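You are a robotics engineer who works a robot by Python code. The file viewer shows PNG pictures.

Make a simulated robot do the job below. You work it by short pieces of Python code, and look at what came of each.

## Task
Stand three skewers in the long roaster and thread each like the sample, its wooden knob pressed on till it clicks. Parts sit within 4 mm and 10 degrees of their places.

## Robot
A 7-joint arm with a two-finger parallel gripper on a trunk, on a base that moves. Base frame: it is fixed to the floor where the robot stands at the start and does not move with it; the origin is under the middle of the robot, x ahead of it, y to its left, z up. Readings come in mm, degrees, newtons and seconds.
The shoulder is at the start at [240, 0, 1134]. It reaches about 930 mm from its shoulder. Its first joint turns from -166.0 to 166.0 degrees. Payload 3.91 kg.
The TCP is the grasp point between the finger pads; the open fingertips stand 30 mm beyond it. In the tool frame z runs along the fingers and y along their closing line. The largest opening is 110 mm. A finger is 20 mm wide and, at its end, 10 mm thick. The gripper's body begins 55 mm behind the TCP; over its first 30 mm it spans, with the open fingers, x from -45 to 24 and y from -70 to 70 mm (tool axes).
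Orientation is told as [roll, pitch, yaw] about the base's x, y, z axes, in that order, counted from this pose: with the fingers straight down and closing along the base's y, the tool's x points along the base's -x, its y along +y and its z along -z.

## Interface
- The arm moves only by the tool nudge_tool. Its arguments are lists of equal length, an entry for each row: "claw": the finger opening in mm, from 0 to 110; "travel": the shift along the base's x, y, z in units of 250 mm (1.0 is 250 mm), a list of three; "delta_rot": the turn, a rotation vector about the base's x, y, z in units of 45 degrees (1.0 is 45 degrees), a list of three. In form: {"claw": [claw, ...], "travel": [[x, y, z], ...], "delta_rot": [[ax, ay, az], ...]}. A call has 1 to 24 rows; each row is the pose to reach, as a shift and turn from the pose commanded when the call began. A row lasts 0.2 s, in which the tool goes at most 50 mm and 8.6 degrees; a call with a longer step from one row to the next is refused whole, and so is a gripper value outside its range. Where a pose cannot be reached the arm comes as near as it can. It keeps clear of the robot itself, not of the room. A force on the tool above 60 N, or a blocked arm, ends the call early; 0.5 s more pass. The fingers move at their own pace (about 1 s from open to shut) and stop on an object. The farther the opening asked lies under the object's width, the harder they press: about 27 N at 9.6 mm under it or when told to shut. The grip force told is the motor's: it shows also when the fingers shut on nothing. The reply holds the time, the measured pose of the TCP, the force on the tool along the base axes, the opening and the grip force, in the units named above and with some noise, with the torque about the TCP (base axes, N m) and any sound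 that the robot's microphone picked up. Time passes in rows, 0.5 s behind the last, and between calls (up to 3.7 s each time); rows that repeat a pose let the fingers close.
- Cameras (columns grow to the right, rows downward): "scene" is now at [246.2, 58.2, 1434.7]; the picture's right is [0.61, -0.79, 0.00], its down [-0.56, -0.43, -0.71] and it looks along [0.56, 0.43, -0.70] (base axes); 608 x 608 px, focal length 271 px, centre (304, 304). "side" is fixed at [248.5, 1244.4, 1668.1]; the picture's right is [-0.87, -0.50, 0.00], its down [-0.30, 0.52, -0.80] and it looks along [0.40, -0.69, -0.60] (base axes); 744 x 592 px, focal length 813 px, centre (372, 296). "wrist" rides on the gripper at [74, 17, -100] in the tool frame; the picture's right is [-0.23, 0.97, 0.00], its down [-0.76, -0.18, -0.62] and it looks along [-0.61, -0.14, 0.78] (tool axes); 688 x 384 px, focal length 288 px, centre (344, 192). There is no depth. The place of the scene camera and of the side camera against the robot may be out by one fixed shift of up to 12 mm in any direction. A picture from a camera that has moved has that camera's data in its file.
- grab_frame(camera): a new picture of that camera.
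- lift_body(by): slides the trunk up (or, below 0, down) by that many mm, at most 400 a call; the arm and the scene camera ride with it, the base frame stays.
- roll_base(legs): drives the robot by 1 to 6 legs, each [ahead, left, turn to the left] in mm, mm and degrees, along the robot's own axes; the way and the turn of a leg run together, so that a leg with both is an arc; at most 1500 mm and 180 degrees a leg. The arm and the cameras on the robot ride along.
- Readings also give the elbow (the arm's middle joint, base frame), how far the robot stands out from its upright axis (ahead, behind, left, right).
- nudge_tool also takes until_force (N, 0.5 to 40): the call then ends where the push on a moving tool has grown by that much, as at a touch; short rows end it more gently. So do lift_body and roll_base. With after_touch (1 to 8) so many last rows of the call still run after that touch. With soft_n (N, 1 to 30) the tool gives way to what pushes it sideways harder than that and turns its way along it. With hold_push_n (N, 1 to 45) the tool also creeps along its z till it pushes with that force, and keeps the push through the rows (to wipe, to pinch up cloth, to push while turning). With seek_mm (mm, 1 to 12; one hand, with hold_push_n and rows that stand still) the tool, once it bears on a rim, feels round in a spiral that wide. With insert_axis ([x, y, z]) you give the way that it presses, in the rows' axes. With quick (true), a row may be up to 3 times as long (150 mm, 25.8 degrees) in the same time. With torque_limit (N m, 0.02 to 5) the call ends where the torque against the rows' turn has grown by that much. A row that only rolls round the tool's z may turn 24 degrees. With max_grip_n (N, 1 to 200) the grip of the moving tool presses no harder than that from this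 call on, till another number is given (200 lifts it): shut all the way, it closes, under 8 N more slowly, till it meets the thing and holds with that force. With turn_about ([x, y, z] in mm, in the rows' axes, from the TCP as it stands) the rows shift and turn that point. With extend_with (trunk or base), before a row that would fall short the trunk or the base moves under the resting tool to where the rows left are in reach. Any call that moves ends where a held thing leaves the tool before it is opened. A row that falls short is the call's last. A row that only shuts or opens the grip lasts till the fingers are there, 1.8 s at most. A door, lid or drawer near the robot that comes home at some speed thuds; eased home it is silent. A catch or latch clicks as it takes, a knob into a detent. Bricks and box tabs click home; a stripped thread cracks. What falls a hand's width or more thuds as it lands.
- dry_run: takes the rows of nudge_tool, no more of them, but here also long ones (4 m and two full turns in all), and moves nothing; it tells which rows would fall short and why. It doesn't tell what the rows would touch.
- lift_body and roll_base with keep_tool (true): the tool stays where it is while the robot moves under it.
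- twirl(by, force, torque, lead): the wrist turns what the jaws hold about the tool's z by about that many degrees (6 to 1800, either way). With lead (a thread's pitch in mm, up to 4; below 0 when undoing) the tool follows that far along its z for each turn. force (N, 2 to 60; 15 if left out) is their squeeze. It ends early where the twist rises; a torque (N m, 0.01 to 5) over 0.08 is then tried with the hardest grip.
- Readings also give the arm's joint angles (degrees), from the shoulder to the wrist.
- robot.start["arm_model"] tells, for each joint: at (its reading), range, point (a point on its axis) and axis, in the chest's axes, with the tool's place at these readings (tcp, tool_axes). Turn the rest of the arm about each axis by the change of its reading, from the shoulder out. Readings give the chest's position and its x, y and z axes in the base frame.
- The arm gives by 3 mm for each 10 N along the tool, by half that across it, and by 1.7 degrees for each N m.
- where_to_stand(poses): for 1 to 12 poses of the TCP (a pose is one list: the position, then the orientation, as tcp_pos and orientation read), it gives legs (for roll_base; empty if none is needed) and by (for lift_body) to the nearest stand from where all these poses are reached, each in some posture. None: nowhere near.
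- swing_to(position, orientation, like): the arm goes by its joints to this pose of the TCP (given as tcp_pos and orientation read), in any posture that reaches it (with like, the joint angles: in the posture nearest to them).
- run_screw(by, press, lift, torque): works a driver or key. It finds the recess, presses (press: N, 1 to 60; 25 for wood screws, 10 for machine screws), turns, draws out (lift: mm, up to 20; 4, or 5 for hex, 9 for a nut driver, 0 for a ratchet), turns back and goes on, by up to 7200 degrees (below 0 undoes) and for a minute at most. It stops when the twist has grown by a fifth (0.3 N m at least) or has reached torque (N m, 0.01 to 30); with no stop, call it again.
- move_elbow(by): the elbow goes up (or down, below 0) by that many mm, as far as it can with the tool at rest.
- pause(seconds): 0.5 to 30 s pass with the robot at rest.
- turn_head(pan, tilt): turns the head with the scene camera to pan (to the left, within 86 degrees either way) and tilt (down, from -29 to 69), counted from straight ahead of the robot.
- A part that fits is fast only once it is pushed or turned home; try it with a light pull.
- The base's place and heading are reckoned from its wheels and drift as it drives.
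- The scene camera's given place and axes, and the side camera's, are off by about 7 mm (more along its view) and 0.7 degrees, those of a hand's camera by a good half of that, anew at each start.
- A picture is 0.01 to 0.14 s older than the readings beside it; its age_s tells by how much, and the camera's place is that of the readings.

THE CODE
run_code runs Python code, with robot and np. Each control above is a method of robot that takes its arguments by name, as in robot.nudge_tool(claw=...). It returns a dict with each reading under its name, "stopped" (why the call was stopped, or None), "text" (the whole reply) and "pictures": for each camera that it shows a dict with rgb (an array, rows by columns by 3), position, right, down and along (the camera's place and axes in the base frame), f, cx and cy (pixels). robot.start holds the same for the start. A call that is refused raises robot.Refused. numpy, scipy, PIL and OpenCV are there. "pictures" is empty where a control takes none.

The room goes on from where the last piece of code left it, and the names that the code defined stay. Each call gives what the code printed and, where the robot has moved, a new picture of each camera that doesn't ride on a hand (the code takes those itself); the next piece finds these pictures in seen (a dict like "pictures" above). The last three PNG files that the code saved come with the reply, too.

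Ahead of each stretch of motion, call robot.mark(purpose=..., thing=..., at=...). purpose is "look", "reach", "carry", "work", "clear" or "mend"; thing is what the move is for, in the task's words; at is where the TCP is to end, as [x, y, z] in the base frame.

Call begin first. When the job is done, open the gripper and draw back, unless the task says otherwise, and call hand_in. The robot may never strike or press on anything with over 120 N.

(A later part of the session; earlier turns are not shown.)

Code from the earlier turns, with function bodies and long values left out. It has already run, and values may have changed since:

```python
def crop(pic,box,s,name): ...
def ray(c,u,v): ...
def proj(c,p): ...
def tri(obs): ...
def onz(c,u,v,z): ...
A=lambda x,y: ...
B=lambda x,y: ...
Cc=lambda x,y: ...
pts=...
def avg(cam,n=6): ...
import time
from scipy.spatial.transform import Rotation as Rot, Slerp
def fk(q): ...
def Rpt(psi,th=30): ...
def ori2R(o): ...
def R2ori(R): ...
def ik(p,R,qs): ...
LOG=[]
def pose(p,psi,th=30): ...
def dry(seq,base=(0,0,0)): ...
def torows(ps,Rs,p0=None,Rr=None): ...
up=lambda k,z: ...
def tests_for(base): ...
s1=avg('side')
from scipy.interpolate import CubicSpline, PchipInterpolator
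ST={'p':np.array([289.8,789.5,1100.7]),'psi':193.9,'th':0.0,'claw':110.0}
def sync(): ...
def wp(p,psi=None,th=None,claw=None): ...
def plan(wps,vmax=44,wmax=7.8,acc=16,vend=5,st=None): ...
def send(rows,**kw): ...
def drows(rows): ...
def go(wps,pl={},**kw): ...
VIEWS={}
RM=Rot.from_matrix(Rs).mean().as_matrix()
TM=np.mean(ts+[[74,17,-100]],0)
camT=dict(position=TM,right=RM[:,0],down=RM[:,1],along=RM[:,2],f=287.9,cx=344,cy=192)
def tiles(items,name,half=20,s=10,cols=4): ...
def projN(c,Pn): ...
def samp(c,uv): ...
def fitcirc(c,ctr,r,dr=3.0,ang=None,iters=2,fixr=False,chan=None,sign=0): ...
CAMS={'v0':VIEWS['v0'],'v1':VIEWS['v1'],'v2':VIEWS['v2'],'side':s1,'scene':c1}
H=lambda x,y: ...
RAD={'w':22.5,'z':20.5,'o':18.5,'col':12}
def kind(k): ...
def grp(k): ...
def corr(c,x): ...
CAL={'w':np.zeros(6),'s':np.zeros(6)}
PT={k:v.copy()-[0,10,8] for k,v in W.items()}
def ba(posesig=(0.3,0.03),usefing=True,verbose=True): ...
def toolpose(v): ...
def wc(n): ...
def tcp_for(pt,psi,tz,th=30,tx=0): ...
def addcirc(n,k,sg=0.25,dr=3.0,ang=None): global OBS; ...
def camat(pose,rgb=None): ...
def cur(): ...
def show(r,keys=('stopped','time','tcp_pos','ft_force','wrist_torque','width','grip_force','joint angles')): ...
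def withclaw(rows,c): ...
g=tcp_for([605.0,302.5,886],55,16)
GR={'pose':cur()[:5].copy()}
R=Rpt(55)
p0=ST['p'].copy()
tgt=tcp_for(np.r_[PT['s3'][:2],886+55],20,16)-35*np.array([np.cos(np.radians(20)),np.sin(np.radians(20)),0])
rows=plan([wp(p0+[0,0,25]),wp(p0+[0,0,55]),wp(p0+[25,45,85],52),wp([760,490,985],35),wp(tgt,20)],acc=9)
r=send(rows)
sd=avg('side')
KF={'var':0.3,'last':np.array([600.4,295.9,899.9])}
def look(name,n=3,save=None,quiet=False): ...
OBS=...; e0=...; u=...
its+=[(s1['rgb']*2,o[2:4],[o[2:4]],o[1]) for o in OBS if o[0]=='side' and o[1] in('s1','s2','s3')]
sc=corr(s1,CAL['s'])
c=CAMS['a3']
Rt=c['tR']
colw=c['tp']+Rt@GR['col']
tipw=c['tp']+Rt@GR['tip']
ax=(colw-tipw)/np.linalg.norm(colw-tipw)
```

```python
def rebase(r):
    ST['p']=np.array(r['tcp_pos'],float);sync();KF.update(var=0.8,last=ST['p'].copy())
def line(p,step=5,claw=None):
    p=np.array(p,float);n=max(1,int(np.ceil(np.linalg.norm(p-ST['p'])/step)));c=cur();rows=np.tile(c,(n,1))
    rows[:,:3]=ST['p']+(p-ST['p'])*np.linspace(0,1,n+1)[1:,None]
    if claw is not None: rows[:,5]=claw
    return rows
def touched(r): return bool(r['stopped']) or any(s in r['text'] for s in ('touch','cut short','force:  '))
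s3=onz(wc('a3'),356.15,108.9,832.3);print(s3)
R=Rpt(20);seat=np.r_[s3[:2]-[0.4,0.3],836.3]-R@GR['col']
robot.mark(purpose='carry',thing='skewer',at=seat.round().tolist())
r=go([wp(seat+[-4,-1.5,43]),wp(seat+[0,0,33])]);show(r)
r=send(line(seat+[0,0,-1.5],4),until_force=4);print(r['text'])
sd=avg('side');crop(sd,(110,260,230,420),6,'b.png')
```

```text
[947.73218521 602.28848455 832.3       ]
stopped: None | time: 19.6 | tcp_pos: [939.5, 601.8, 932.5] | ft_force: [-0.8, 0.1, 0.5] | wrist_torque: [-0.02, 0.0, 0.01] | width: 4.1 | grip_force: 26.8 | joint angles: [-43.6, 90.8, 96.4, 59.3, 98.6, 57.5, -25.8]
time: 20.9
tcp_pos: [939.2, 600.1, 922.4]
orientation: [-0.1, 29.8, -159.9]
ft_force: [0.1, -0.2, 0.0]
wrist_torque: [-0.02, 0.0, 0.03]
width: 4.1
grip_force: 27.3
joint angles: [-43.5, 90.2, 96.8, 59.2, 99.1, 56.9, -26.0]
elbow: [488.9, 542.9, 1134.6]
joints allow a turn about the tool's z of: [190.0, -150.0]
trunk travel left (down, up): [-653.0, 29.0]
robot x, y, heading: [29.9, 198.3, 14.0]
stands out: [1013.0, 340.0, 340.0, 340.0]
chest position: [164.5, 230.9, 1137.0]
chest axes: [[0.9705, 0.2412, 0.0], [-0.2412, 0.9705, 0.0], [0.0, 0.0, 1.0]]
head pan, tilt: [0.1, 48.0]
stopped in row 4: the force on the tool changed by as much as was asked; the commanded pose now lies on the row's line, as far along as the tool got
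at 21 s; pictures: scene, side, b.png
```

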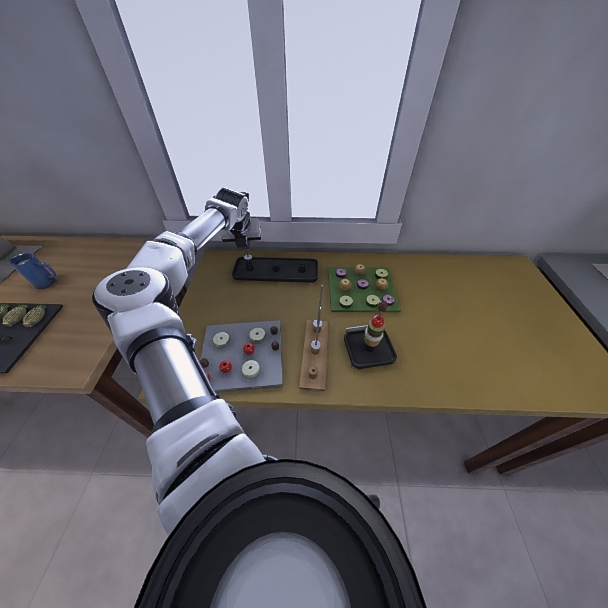

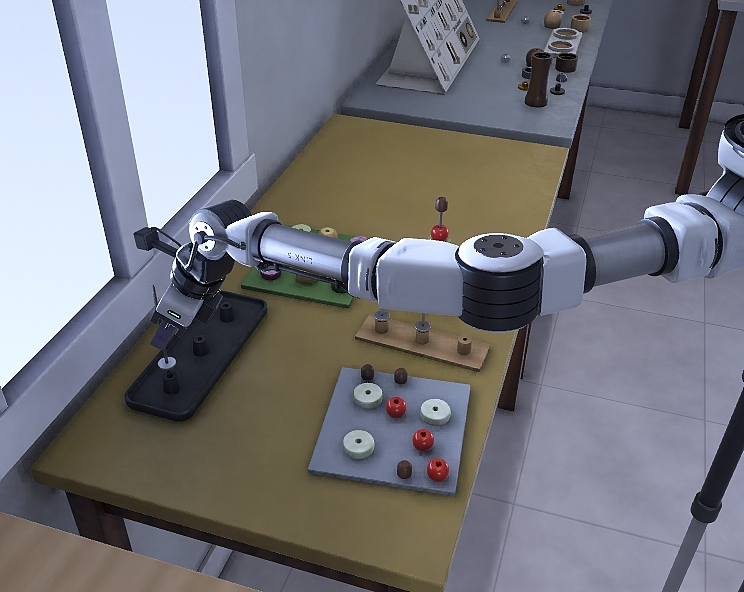

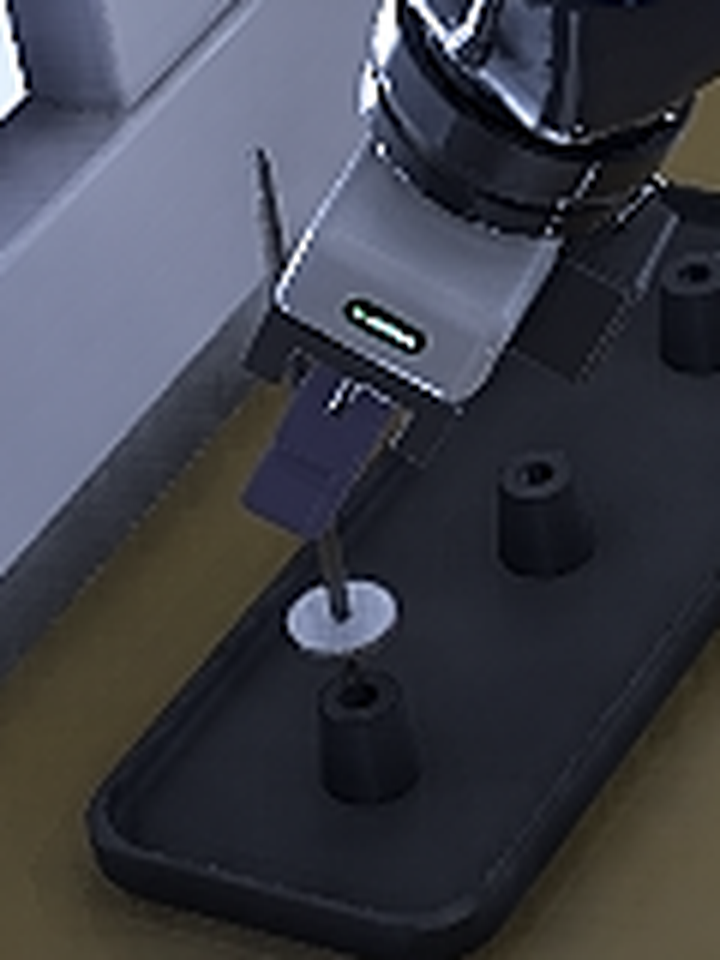

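```python
ST['p'][2]=r['tcp_pos'][2];sync();KF['last']=ST['p'].copy()
look('i3',save='a.png')
its=[addcirc('i3',k,dr=2) for k in ('s2','s1')]
c=CAMS['i3'];sc=corr(s1,CAL['s'])
colw=c['tp']+c['tR']@GR['col']
ctr,r_,rms,e=fitcirc(corr(sd,CAL['s']),colw,13,dr=3);print(colw,ctr,r_,rms)
def gam(im,g=0.5): return (255*(im/255.)**g).astype(np.uint8)
sd=avg('side',10)
tiles([(gam(sd['rgb']),proj(sc,PT['s3'])+[0,-5],[proj(sc,PT['s3']),(*proj(sc,colw),(255,0,0))]),(gam(s1['rgb']),proj(sc,PT['s3'])+[0,-5],[proj(sc,PT['s3'])])],'b.png',half=20,s=18,cols=2)
```

```text
i3 pose [939.8 598.6 922.6  20.   30.    0. ] meas-cmd [ 0.7 -0.9  0.4] rot [-0.03  0.23  0.11]
i3 s2 at [964.7 513.5 832.3] d [-0.2 -0.6] r 9.36 rms 0.08
i3 s1 at [981.7 424.9 832.3] d [-0.1 -0.5] r 9.56 rms 0.14
[947.53704314 601.49279826 859.22263934] [947.33226295 603.61761106 859.22263934] 13.000189616797742 0.16596226615047094
at 21 s; pictures: a.png, b.png
```

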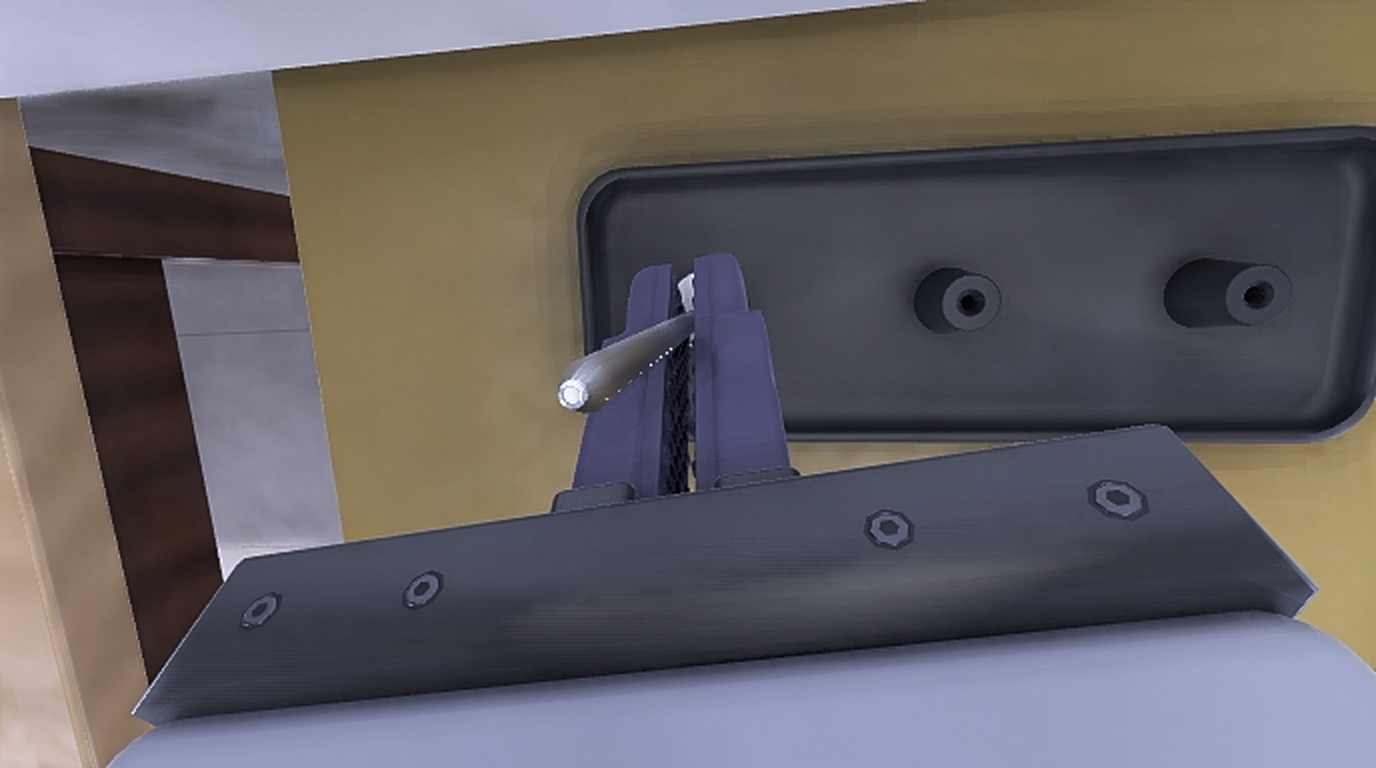

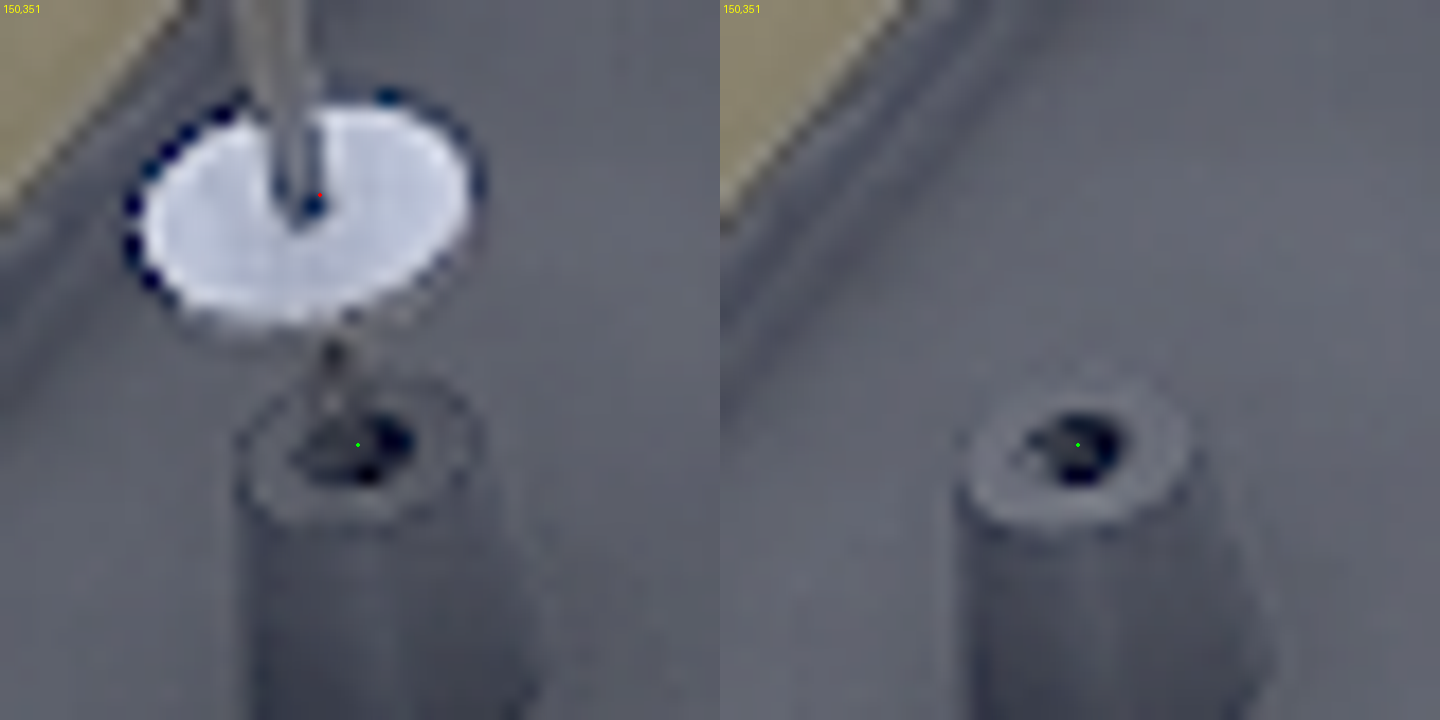

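```python
p=ST['p']+[-0.3,-0.8,0]
rows=np.vstack([line(p+[0,0,-1]),np.tile(cur(),(8,1))]);rows[1:,:3]=p;rows[1:,2]=np.linspace(p[2]-4,seat[2]-1.5,8)
r=send(rows,until_force=7);show(r)
sd=avg('side');crop(sd,(110,260,230,420),6,'b.png')
```

```text
stopped: None | time: 22.9 | tcp_pos: [938.8, 599.8, 900.9] | ft_force: [0.8, 2.8, 2.7] | wrist_torque: [0.12, -0.03, 0.02] | width: 4.1 | grip_force: 26.8 | joint angles: [-43.3, 88.5, 97.9, 59.1, 100.5, 55.1, -26.7]
at 23 s; pictures: scene, side, b.png
```

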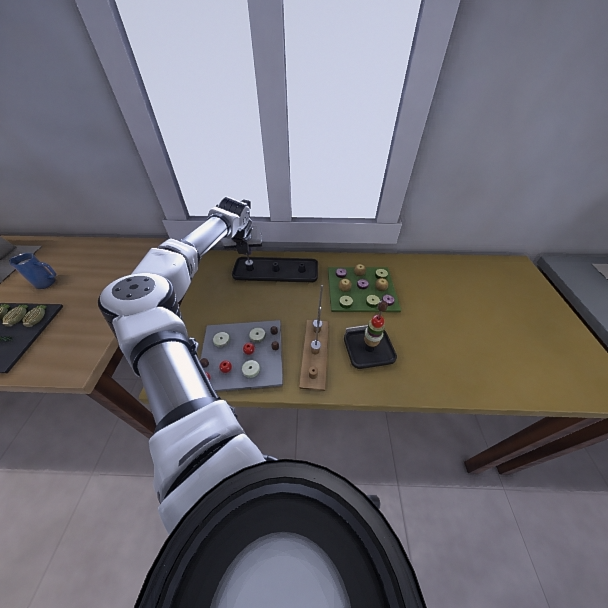

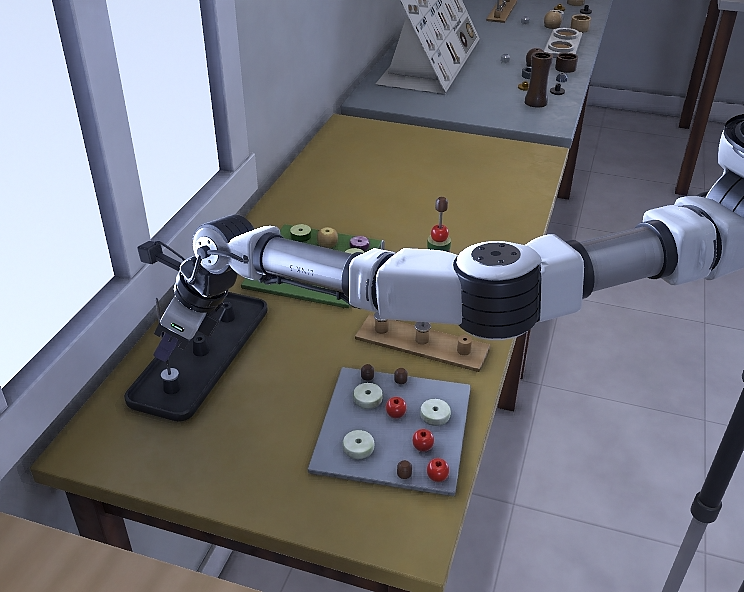

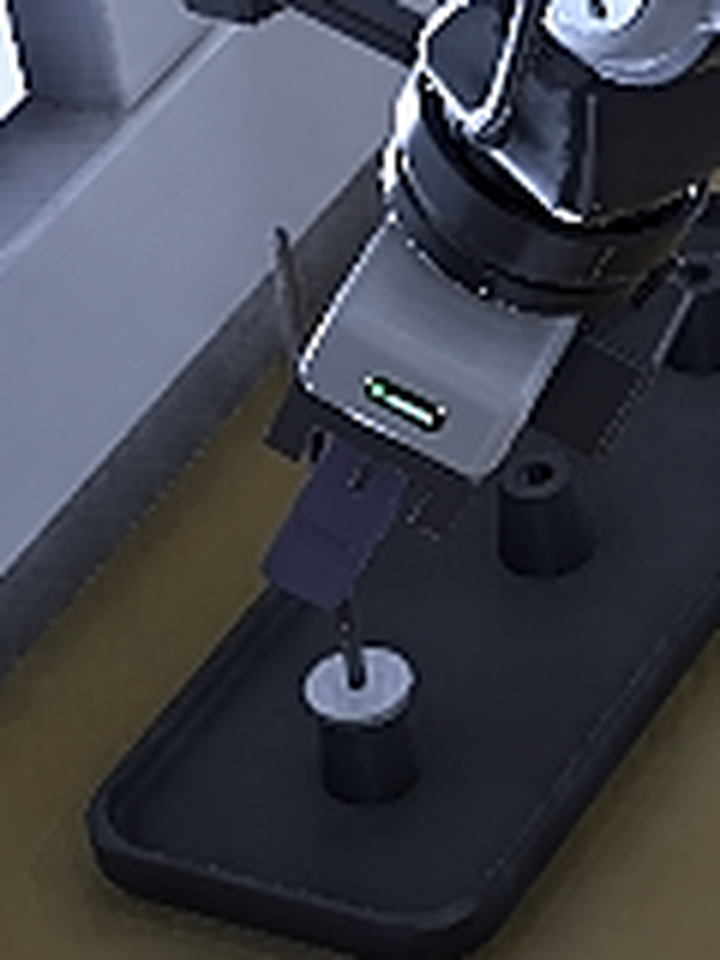

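```python
def fdir(psi): return np.array([np.cos(np.radians(psi)),np.sin(np.radians(psi)),0])
robot.mark(purpose='clear',thing='skewer',at=(ST['p']-22*fdir(20)+[0,0,10]).round().tolist())
e=cur();e[1]+=0.8;e[5]=34
r=send([e]);show(r)
look('r3',save='a.png')
RAD['colR']=13
c=wc('r3');ctr,r_,rms,e=fitcirc(c,np.r_[PT['s3'][:2],836.3],13,dr=3);print('collar wrist',ctr,r_,rms)
sd=avg('side');ctr,r_,rms,e=fitcirc(corr(sd,CAL['s']),np.r_[PT['s3'][:2],836.3],13,dr=3);print('collar side',ctr,r_,rms)
its=[addcirc('r3',k,dr=2) for k in ('s2','s1')]
```

```text
stopped: None | time: 23.8 | tcp_pos: [937.9, 598.5, 897.9] | ft_force: [-0.1, -0.7, 0.4] | wrist_torque: [-0.02, -0.02, -0.03] | width: 34.1 | grip_force: 0.1 | joint angles: [-43.4, 88.4, 98.1, 59.4, 100.7, 55.0, -27.0]
r3 pose [938.9 598.  898.1  20.   30.   34. ] meas-cmd [-1.2 -1.  -0.2] rot [0.25 0.14 0.03]
collar wrist [947.61952204 602.35331918 836.3       ] 12.922216226059371 0.0792561938104086
collar side [947.00072831 602.40540248 836.3       ] 13.046102460481805 0.26709119598336883
r3 s2 at [964.8 514.9 832.3] d [-0.1  0.8] r 9.35 rms 0.07
r3 s1 at [981.4 426.3 832.3] d [-0.4  0.9] r 9.7 rms 0.2
at 24 s; pictures: scene, side, a.png
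```

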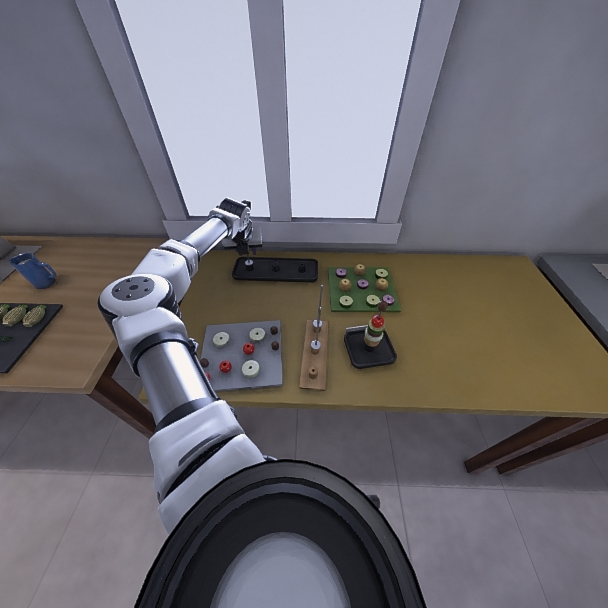

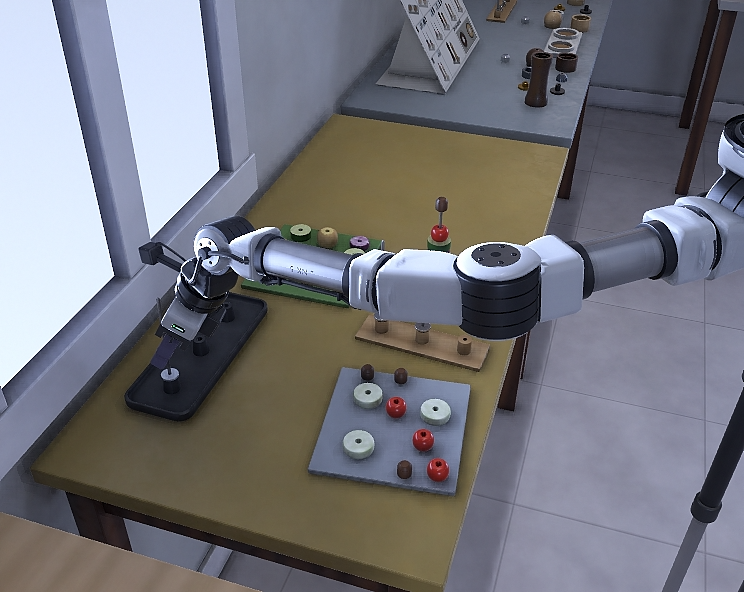

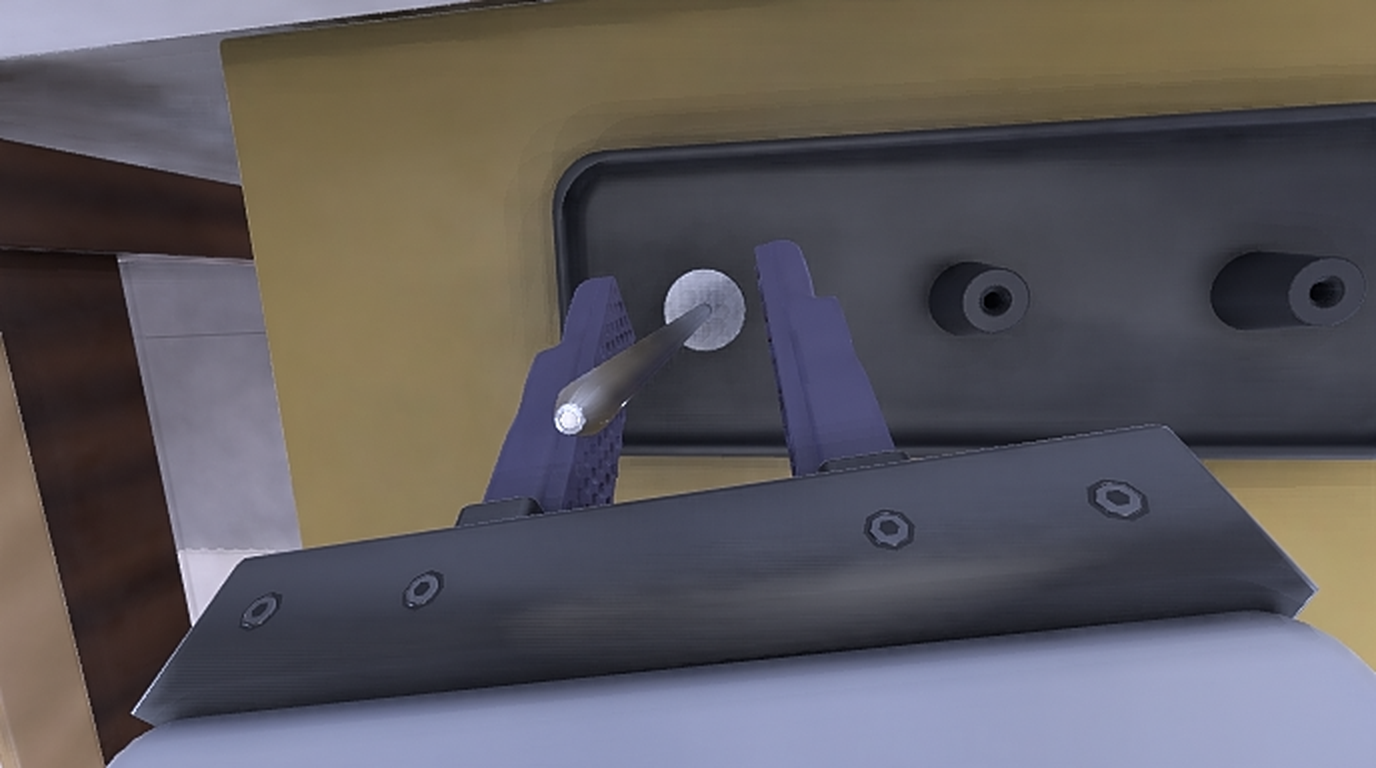

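```python
TIP={'s3':onz(wc('r3'),*H(570,417),976.3)};print(TIP)
p0=ST['p'].copy();psi=35
g=tcp_for(np.r_[PT['col2'][:2]+[0.5,-0.7],886],psi,16)
robot.mark(purpose='reach',thing='skewer',at=g.round().tolist())
rows=plan([wp(p0-25*fdir(20)+[0,0,14]),wp([810,490,985],26),wp(g+[25,45,122],33),wp(g+[0,0,100],psi),wp(g+[0,0,25],psi)])
print(len(rows),drows(rows));print(rows[:,:4].round())
```

```text
{'s3': array([945.02527283, 600.02555581, 976.3       ])}
15 every row is in reach
[[ 927.  594.  905.   20.]
 [ 905.  583.  919.   20.]
 [ 877.  562.  939.   21.]
 [ 852.  536.  959.   23.]
 [ 827.  508.  976.   25.]
 [ 800.  480.  989.   27.]
 [ 773.  451. 1001.   28.]
 [ 747.  421. 1011.   30.]
 [ 721.  390. 1018.   31.]
 [ 697.  356. 1022.   33.]
 [ 677.  322. 1013.   34.]
 [ 669.  308.  983.   35.]
 [ 669.  308.  954.   35.]
 [ 669.  308.  934.   35.]
 [ 669.  308.  925.   35.]]
at 24 s; pictures: scene, side
```

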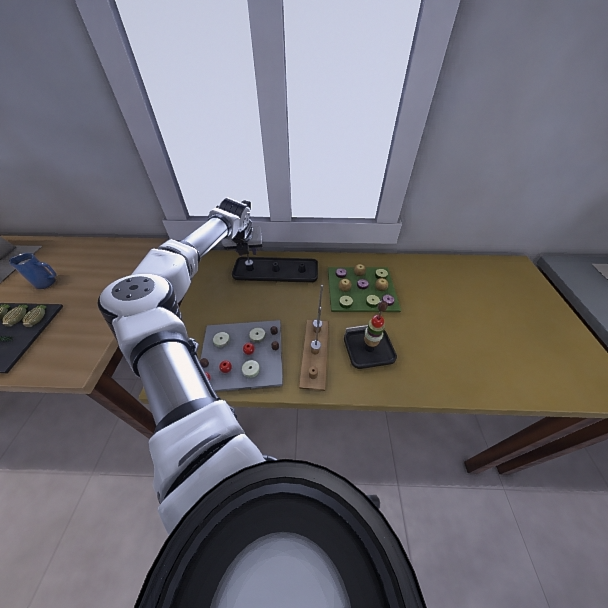

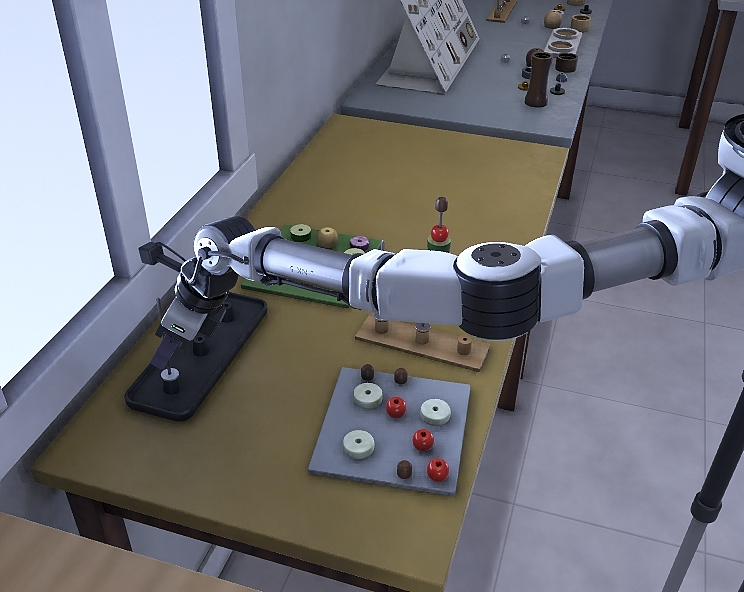

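```python
ct=corr(camT,CAL['w'])
def onx(c,u,v,x):
    o,d=ray(c,u,v);return o+d*(x-o[0])/d[0]
for uv in [(757,246),(795,242),(815,295),(838,297),(852,345),(895,452),(910,455),(795,476)]: print(uv,(onx(ct,*H(*uv),10)-[0,17.1,0]).round(1))
sc=corr(s1,CAL['s']);ZB=806.4
HT={'w':16,'z':16.5,'o':13.5,'p':32,'t':26.8,'k':24};RD={'w':21.7,'z':20.3,'o':18,'p':18.5,'t':15,'k':9.5}
PARTS={}
for k in pts:
    if len(k)==2 and k[0] in HT:
        z=ZB+HT[k[0]]-(12 if k[0]=='k' else 0)
        PARTS[k]=(PT[k][:2].copy() if k[0] in 'wt' else onz(sc,*pts[k][0],z)[:2]);print(k,PARTS[k].round(1))
print('sample',tri([(sc,*pts['sampleknob'][0]),(wc('v2'),*H(1300,351))]),tri([(sc,390+403/8,185+335/8),(wc('v2'),*H(1186,337))]))
print('sample top',onz(wc('v2'),*H(1336,353),989))
def cylpts(c,r,z0,z1,d=3.0):
    na=max(6,int(2*np.pi*r/d));a=np.linspace(0,2*np.pi,na,endpoint=False);zs=np.linspace(z0,z1,max(2,int((z1-z0)/d)+1))
    o=[np.c_[c[0]+r*np.cos(a),c[1]+r*np.sin(a),np.full(na,z)] for z in zs]
    for rr in np.arange(0,r,max(d,5)): o.append(np.c_[c[0]+rr*np.cos(a),c[1]+rr*np.sin(a),np.full(na,z1)])
    return np.vstack(o)
RODS={'col1':(PT['col1'][:2],PT['tip1'][:2]),'col2':(PT['col2'][:2],PT['tip2'][:2]),'s3':(PT['s3'][:2],TIP['s3'][:2])}
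STACK={'s1':[],'s2':[],'s3':[]}
def world():
    O={}
    for k,c in PARTS.items(): O[k]=cylpts(c,RD[k[0]],ZB,ZB+HT[k[0]],4)
    for k,(b,t) in RODS.items():
        q=cylpts(b,2.1,836,976.5,2.5);q[:,:2]+=(q[:,2:]-836)/140*(np.array(t)-b);O['rod'+k]=q;O['collar'+k]=cylpts(b,13,832,836.5,4)
    for k in ('s1','s2','s3','col1','col2','col3'): O['boss'+k]=cylpts(PT[k],11,806,832.3,5)
    for k,st in STACK.items():
        z=836.3
        for p_ in st:
            if p_[0]=='k': O['knob'+k]=cylpts(RODS[k][1],9.5,962,991)
            else: O['on'+k+p_[0]]=cylpts(PT[k],RD[p_[0]]+2,z,z+HT[p_[0]],4);z+=HT[p_[0]]
    O['sample']=np.vstack([cylpts(SAMP,26,800,945,5),cylpts(SAMP+[2,-2],13,945,993,4)])
    u_,v_=np.array([.977,.211]),np.array([-.211,.977]);vv,zz=np.meshgrid(np.arange(100,800,10),np.arange(850,960,10))
    O['sill']=np.c_[1135*u_[0]+vv.ravel()*v_[0],1135*u_[1]+vv.ravel()*v_[1],zz.ravel()]
    return O
SAMP=np.array([717.,178.])
def box(q,lo,hi):
    lo,hi=np.array(lo),np.array(hi);d=np.abs(q-(lo+hi)/2)-(hi-lo)/2
    return np.linalg.norm(np.maximum(d,0),axis=1)+np.minimum(d.max(1),0)
CAMC=TM-15*RM[:,2]
def toolsdf(q,w):
    a=q.copy();a[:,1]=np.abs(a[:,1]);h=w/2
    D={'finger':np.minimum(np.minimum(box(a,[-10,h,12],[10,h+10.5,30]),box(a,[-10.5,h,-36],[10.5,h+16,12])),box(a,[-13,h,-55],[13,h+28,-33])),
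       'body':np.minimum(box(q,[-45,-70,-85],[24,70,-55]),box(q,[-55,-70,-125],[30,70,-85])),
       'wrist':np.minimum(np.maximum(np.hypot(q[:,0],q[:,1])-50,np.abs(q[:,2]+162)-43),np.linalg.norm(q-[0,0,-205],axis=1)-85),
       'cam':np.linalg.norm(q-CAMC,axis=1)-22}
    return D
SH=np.array([261.5,255,1137.])
def elbow(wr):
    d=wr-SH;L=np.linalg.norm(d);n=d/L;left=np.cross([0,0,1],n);left/=np.linalg.norm(left)
    return SH+d/2+left*np.sqrt(max(362**2-L*L/4,0))
def clear_at(e,O,held=None,skip=()):
    R=Rpt(e[3],e[4]);best=(99,'','');wr=e[:3]-205*R[:,2];el=elbow(wr)
    for k,Q in O.items():
        if k in skip: continue
        if np.linalg.norm(Q[0,:2]-e[:2])>520 and k!='sill': continue
        q=(Q-e[:3])@R;D=toolsdf(q,e[5])
        t=np.clip((Q-wr)@(el-wr)/((el-wr)@(el-wr)),0,1);D['forearm']=np.linalg.norm(Q-wr-t[:,None]*(el-wr),axis=1)-60
        for (pt,r_,lo,hi) in (held or []):
            c=e[:3]+R@pt;d=np.c_[np.linalg.norm(Q[:,:2]-c[:2],axis=1)-r_,np.abs(Q[:,2]-c[2]-(lo+hi)/2)-(hi-lo)/2]
            dd=np.linalg.norm(np.maximum(d,0),axis=1)+np.minimum(d.max(1),0);D['held']=np.minimum(D.get('held',99),dd)
        for n,d in D.items():
            m=d.min()
            if m<best[0]: best=(round(float(m),1),n,k)
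    return best
def check(rows,held=None,skip=(),start=None,tol=12):
    O=world();K=np.vstack([cur() if start is None else start,rows,rows[-1],rows[-1],rows[-1]]);t=np.arange(len(K))*.2;tt=np.arange(0,t[-1],.05)
    X=np.stack([np.interp(tt,t,K[:,i]) for i in range(6)],1);Y=X.copy()
    for i in range(1,len(Y)): Y[i]=Y[i-1]+(X[i]-Y[i-1])*0.05/(0.2+0.05)
    worst={}
    for Z in (X,Y):
        for i,e in enumerate(Z[::2]):
            d,n,k=clear_at(e,O,held,skip)
            if d<tol and d<worst.get((n,k),(99,))[0]: worst[(n,k)]=(d,round(tt[2*i]/.2,1))
    return worst
t0=time.time();print(check(rows),time.time()-t0)
```

```text
(757, 246) [10.   1.3 29.6]
(795, 242) [10.  10.2 27.7]
(815, 295) [10.  10.8  2.8]
(838, 297) [10.  14.9  0.5]
(852, 345) [ 10.   14.2 -15.8]
(895, 452) [ 10.   14.6 -42.1]
(910, 455) [ 10.   16.3 -43. ]
(795, 476) [ 10.    0.3 -43.8]
zA [1014.5  156.7]
zB [883.4 176.3]
zC [860.9 255.9]
pA [954.9 155.2]
pB [1009.3  229.5]
pC [925.7 268.5]
oA [900.3 129.7]
oB [952.6 211.7]
oC [990.3 287.2]
wA [681.8 476.8]
wB [580.9 457.3]
wC [645.  566.2]
tA [631.7 482.4]
tB [569.8 519.3]
tC [529.  556.4]
kA [706.6 434.8]
kB [658.6 417.1]
kC [568.1 576.3]
sample (array([718.468883  , 173.71725396, 975.79408776]), [0.013598806596445282, 0.013598806596469056]) (array([717.30955752, 175.64217804, 933.82279475]), [0.0394970590017587, 0.03949705900177487])
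sample top [717.37072984 176.08883612 989.        ]
{('body', 'rods3'): (11.7, np.float64(0.0)), ('finger', 'rodcol2'): (4.3, np.float64(12.5))} 1.5656378269195557
at 24 s; pictures: none, as the robot has not moved
```

```python
SAMP=np.array([716.5,177.])
def toolsdf(q,w):
    a=q.copy();a[:,1]=np.abs(a[:,1]);h=w/2
    return {'finger':np.minimum(np.minimum(box(a,[-10,h,3],[10,h+11,30]),box(a,[-10.5,h,-42],[10.5,h+15.5,3])),box(a,[-13,h,-55],[13,h+28,-40])),
       'body':np.minimum(box(q,[-45,-70,-85],[24,70,-55]),box(q,[-55,-70,-125],[30,70,-85])),
       'wrist':np.minimum(np.maximum(np.hypot(q[:,0],q[:,1])-50,np.abs(q[:,2]+162)-43),np.linalg.norm(q-[0,0,-205],axis=1)-85),
       'cam':np.linalg.norm(q-CAMC,axis=1)-22}
def run(rows,held=None,skip=(),minc=7,allow={},**kw):
    assert len(rows)<=24,len(rows)
    d=drows(rows);assert d.startswith('every row'),d
    w=check(rows,held,skip);print('rows',len(rows),'near:',{f'{a}-{b}':v[0] for (a,b),v in w.items()})
    for (a,b),v in w.items(): assert v[0]>=allow.get(b,minc),(a,b,v)
    r=send(rows,**kw);show(r);return r
rows=plan([wp(p0-25*fdir(20)+[0,0,14]),wp([810,490,990],26,claw=40),wp(g+[20,35,135],33),wp(g+[0,0,112],psi),wp(g+[0,0,25],psi,claw=34)])
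r=run(rows)
look('v4',save='a.png')
its=[addcirc('v4',k) for k in ('col2','col1')]
```

```text
rows 15 near: {'body-rods3': 11.7, 'finger-rodcol2': 8.2}
stopped: None | time: 27.6 | tcp_pos: [669.9, 307.7, 926.0] | ft_force: [0.1, 0.0, 0.6] | wrist_torque: [-0.01, 0.0, 0.02] | width: 37.9 | grip_force: 0.0 | joint angles: [-51.9, 100.7, 100.9, 137.5, 119.5, 84.6, -111.0]
v4 pose [669.9 306.8 925.4  35.   30.   34. ] meas-cmd [ 0.7 -0.8  0.6] rot [0.13 0.07 0.12]
v4 col2 at [675.2 312.3 836.3] d [-0.1 -0.5] r 12.89 rms 0.08
v4 col1 at [744.5 322.  836.3] d [-0.1 -0.5] r 12.86 rms 0.09
at 28 s; pictures: scene, side, a.png
```

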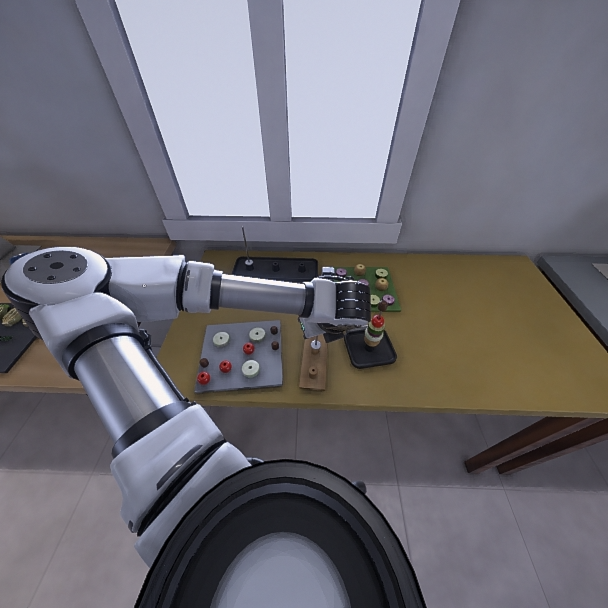

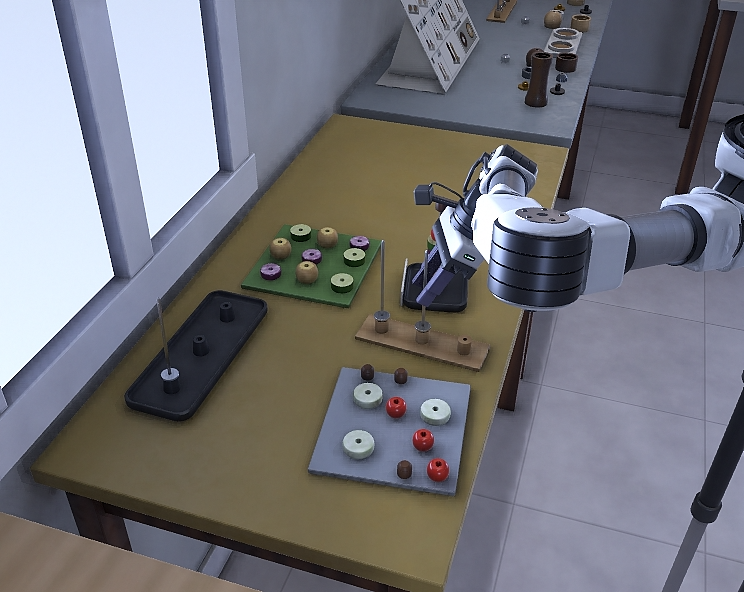

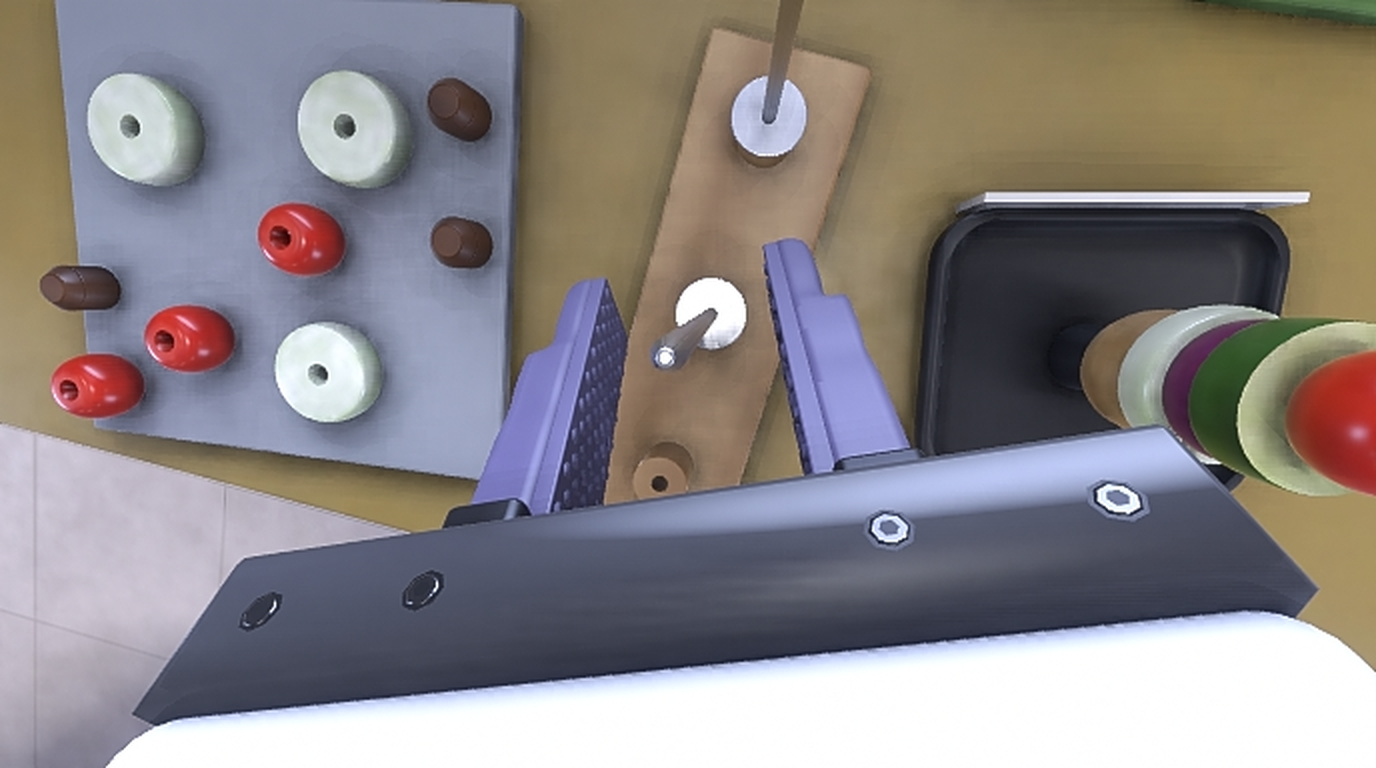

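```python
def plan(wps,vmax=44,wmax=7.8,acc=16,vend=5,st=None):
    st=st or ST
    K=[np.r_[st['p'],st['psi'],st['th'],st['claw']]]
    for w in wps:
        l=K[-1];K.append(np.r_[w['p'],l[3] if w['psi'] is None else w['psi'],l[4] if w['th'] is None else w['th'],l[5] if w['claw'] is None else w['claw']])
    K=np.array(K);k=vmax/wmax
    def dist(D): return np.maximum(np.linalg.norm(D[:,:3],axis=1),k*np.hypot(D[:,3],D[:,4]))
    s=np.r_[0,np.cumsum(np.maximum(dist(np.diff(K,axis=0)),1e-3))]
    f=PchipInterpolator(s,K);ss=np.linspace(0,s[-1],600);D=f(ss);L=np.r_[0,np.cumsum(dist(np.diff(D,axis=0))+1e-9)]
    v=np.minimum(vmax,np.minimum(np.sqrt(2*acc*L+8**2),np.sqrt(2*acc*0.7*(L[-1]-L)+vend**2)))
    T=np.r_[0,np.cumsum(np.diff(L)/((v[1:]+v[:-1])/2))];n=max(1,int(np.ceil(T[-1])))
    sr=np.interp(np.linspace(0,T[-1],n+1)[1:],T,ss);rows=f(sr)
    rows[:,5]=K[np.clip(np.searchsorted(s,sr-1e-6),1,len(K)-1),5]   # the opening changes in one step per leg
    return rows
def grip_skewer(view,k,tipuv):
    c=wc(view);psi=ST['psi'];col=fitcirc(c,PT[k],13,dr=3)[0];tip=onz(c,*tipuv,976.3);lean=(tip-col)/140
    y=Rpt(psi)[:,1];hole=col-15*lean;rod=col+50*lean;gp=rod+y*((hole-rod)@y);gp[2]=886
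    print('col',col.round(1),'tip',tip.round(1),'grip',gp.round(1))
    g=tcp_for(gp,psi,16);robot.mark(purpose='reach',thing='skewer',at=g.round().tolist())
    r=send(withclaw(plan([wp(g,claw=20)]),0));show(r)
    R=Rpt(psi);cl=R.T@(col-g);cl[1]=0;GR['col']=cl;del RODS[k];return r
grip_skewer('v4','col2',H(665,357))
assert 3<LOG[-1]['r']['width']<5.5
look('g2');p0=ST['p'].copy()
HELD=[(GR['col'],13,-3,0),(GR['col'],2.1,-30,140)]
psi2=18
tgt=tcp_for(np.r_[PT['s2'][:2],886+50],psi2,16)-35*fdir(psi2)
robot.mark(purpose='carry',thing='skewer',at=tgt.round().tolist())
rows=plan([wp(p0+[0,0,25]),wp(p0+[0,0,55]),wp(p0+[10,45,95],33),wp([770,440,1000],26),wp(tgt,psi2)],acc=9)
r=run(rows,HELD,skip=('bosscol2',))
look('a2',save='a.png')
sd=avg('side');crop(sd,(110,220,290,430),5,'b.png')
```

```text
col [675.2 312.3 836.3] tip [678.2 307.9 976.3] grip [674.9 312.7 886. ]
stopped: None | time: 29.5 | tcp_pos: [667.2, 309.9, 899.2] | ft_force: [-0.1, 0.0, 0.4] | wrist_torque: [0.0, 0.0, 0.03] | width: 3.8 | grip_force: 27.5 | joint angles: [-51.5, 98.7, 105.0, 137.1, 123.9, 83.8, -112.2]
g2 pose [668.3 308.8 899.7  35.   30.    0. ] meas-cmd [ 0.   1.  -0.2] rot [0.2  0.08 0.13]
rows 14 near: {}
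stopped: None | time: 32.7 | tcp_pos: [920.6, 502.7, 950.4] | ft_force: [0.4, -1.1, -0.2] | wrist_torque: [-0.06, -0.01, 0.02] | width: 3.8 | grip_force: 26.7 | joint angles: [-45.9, 93.8, 96.1, 78.2, 104.4, 61.1, -41.8]
a2 pose [921.9 501.4 950.7  18.   30.    0. ] meas-cmd [-2.3  0.6  0.9] rot [-0.18 -0.11 -0.01]
at 33 s; pictures: scene, side, a.png, b.png
```

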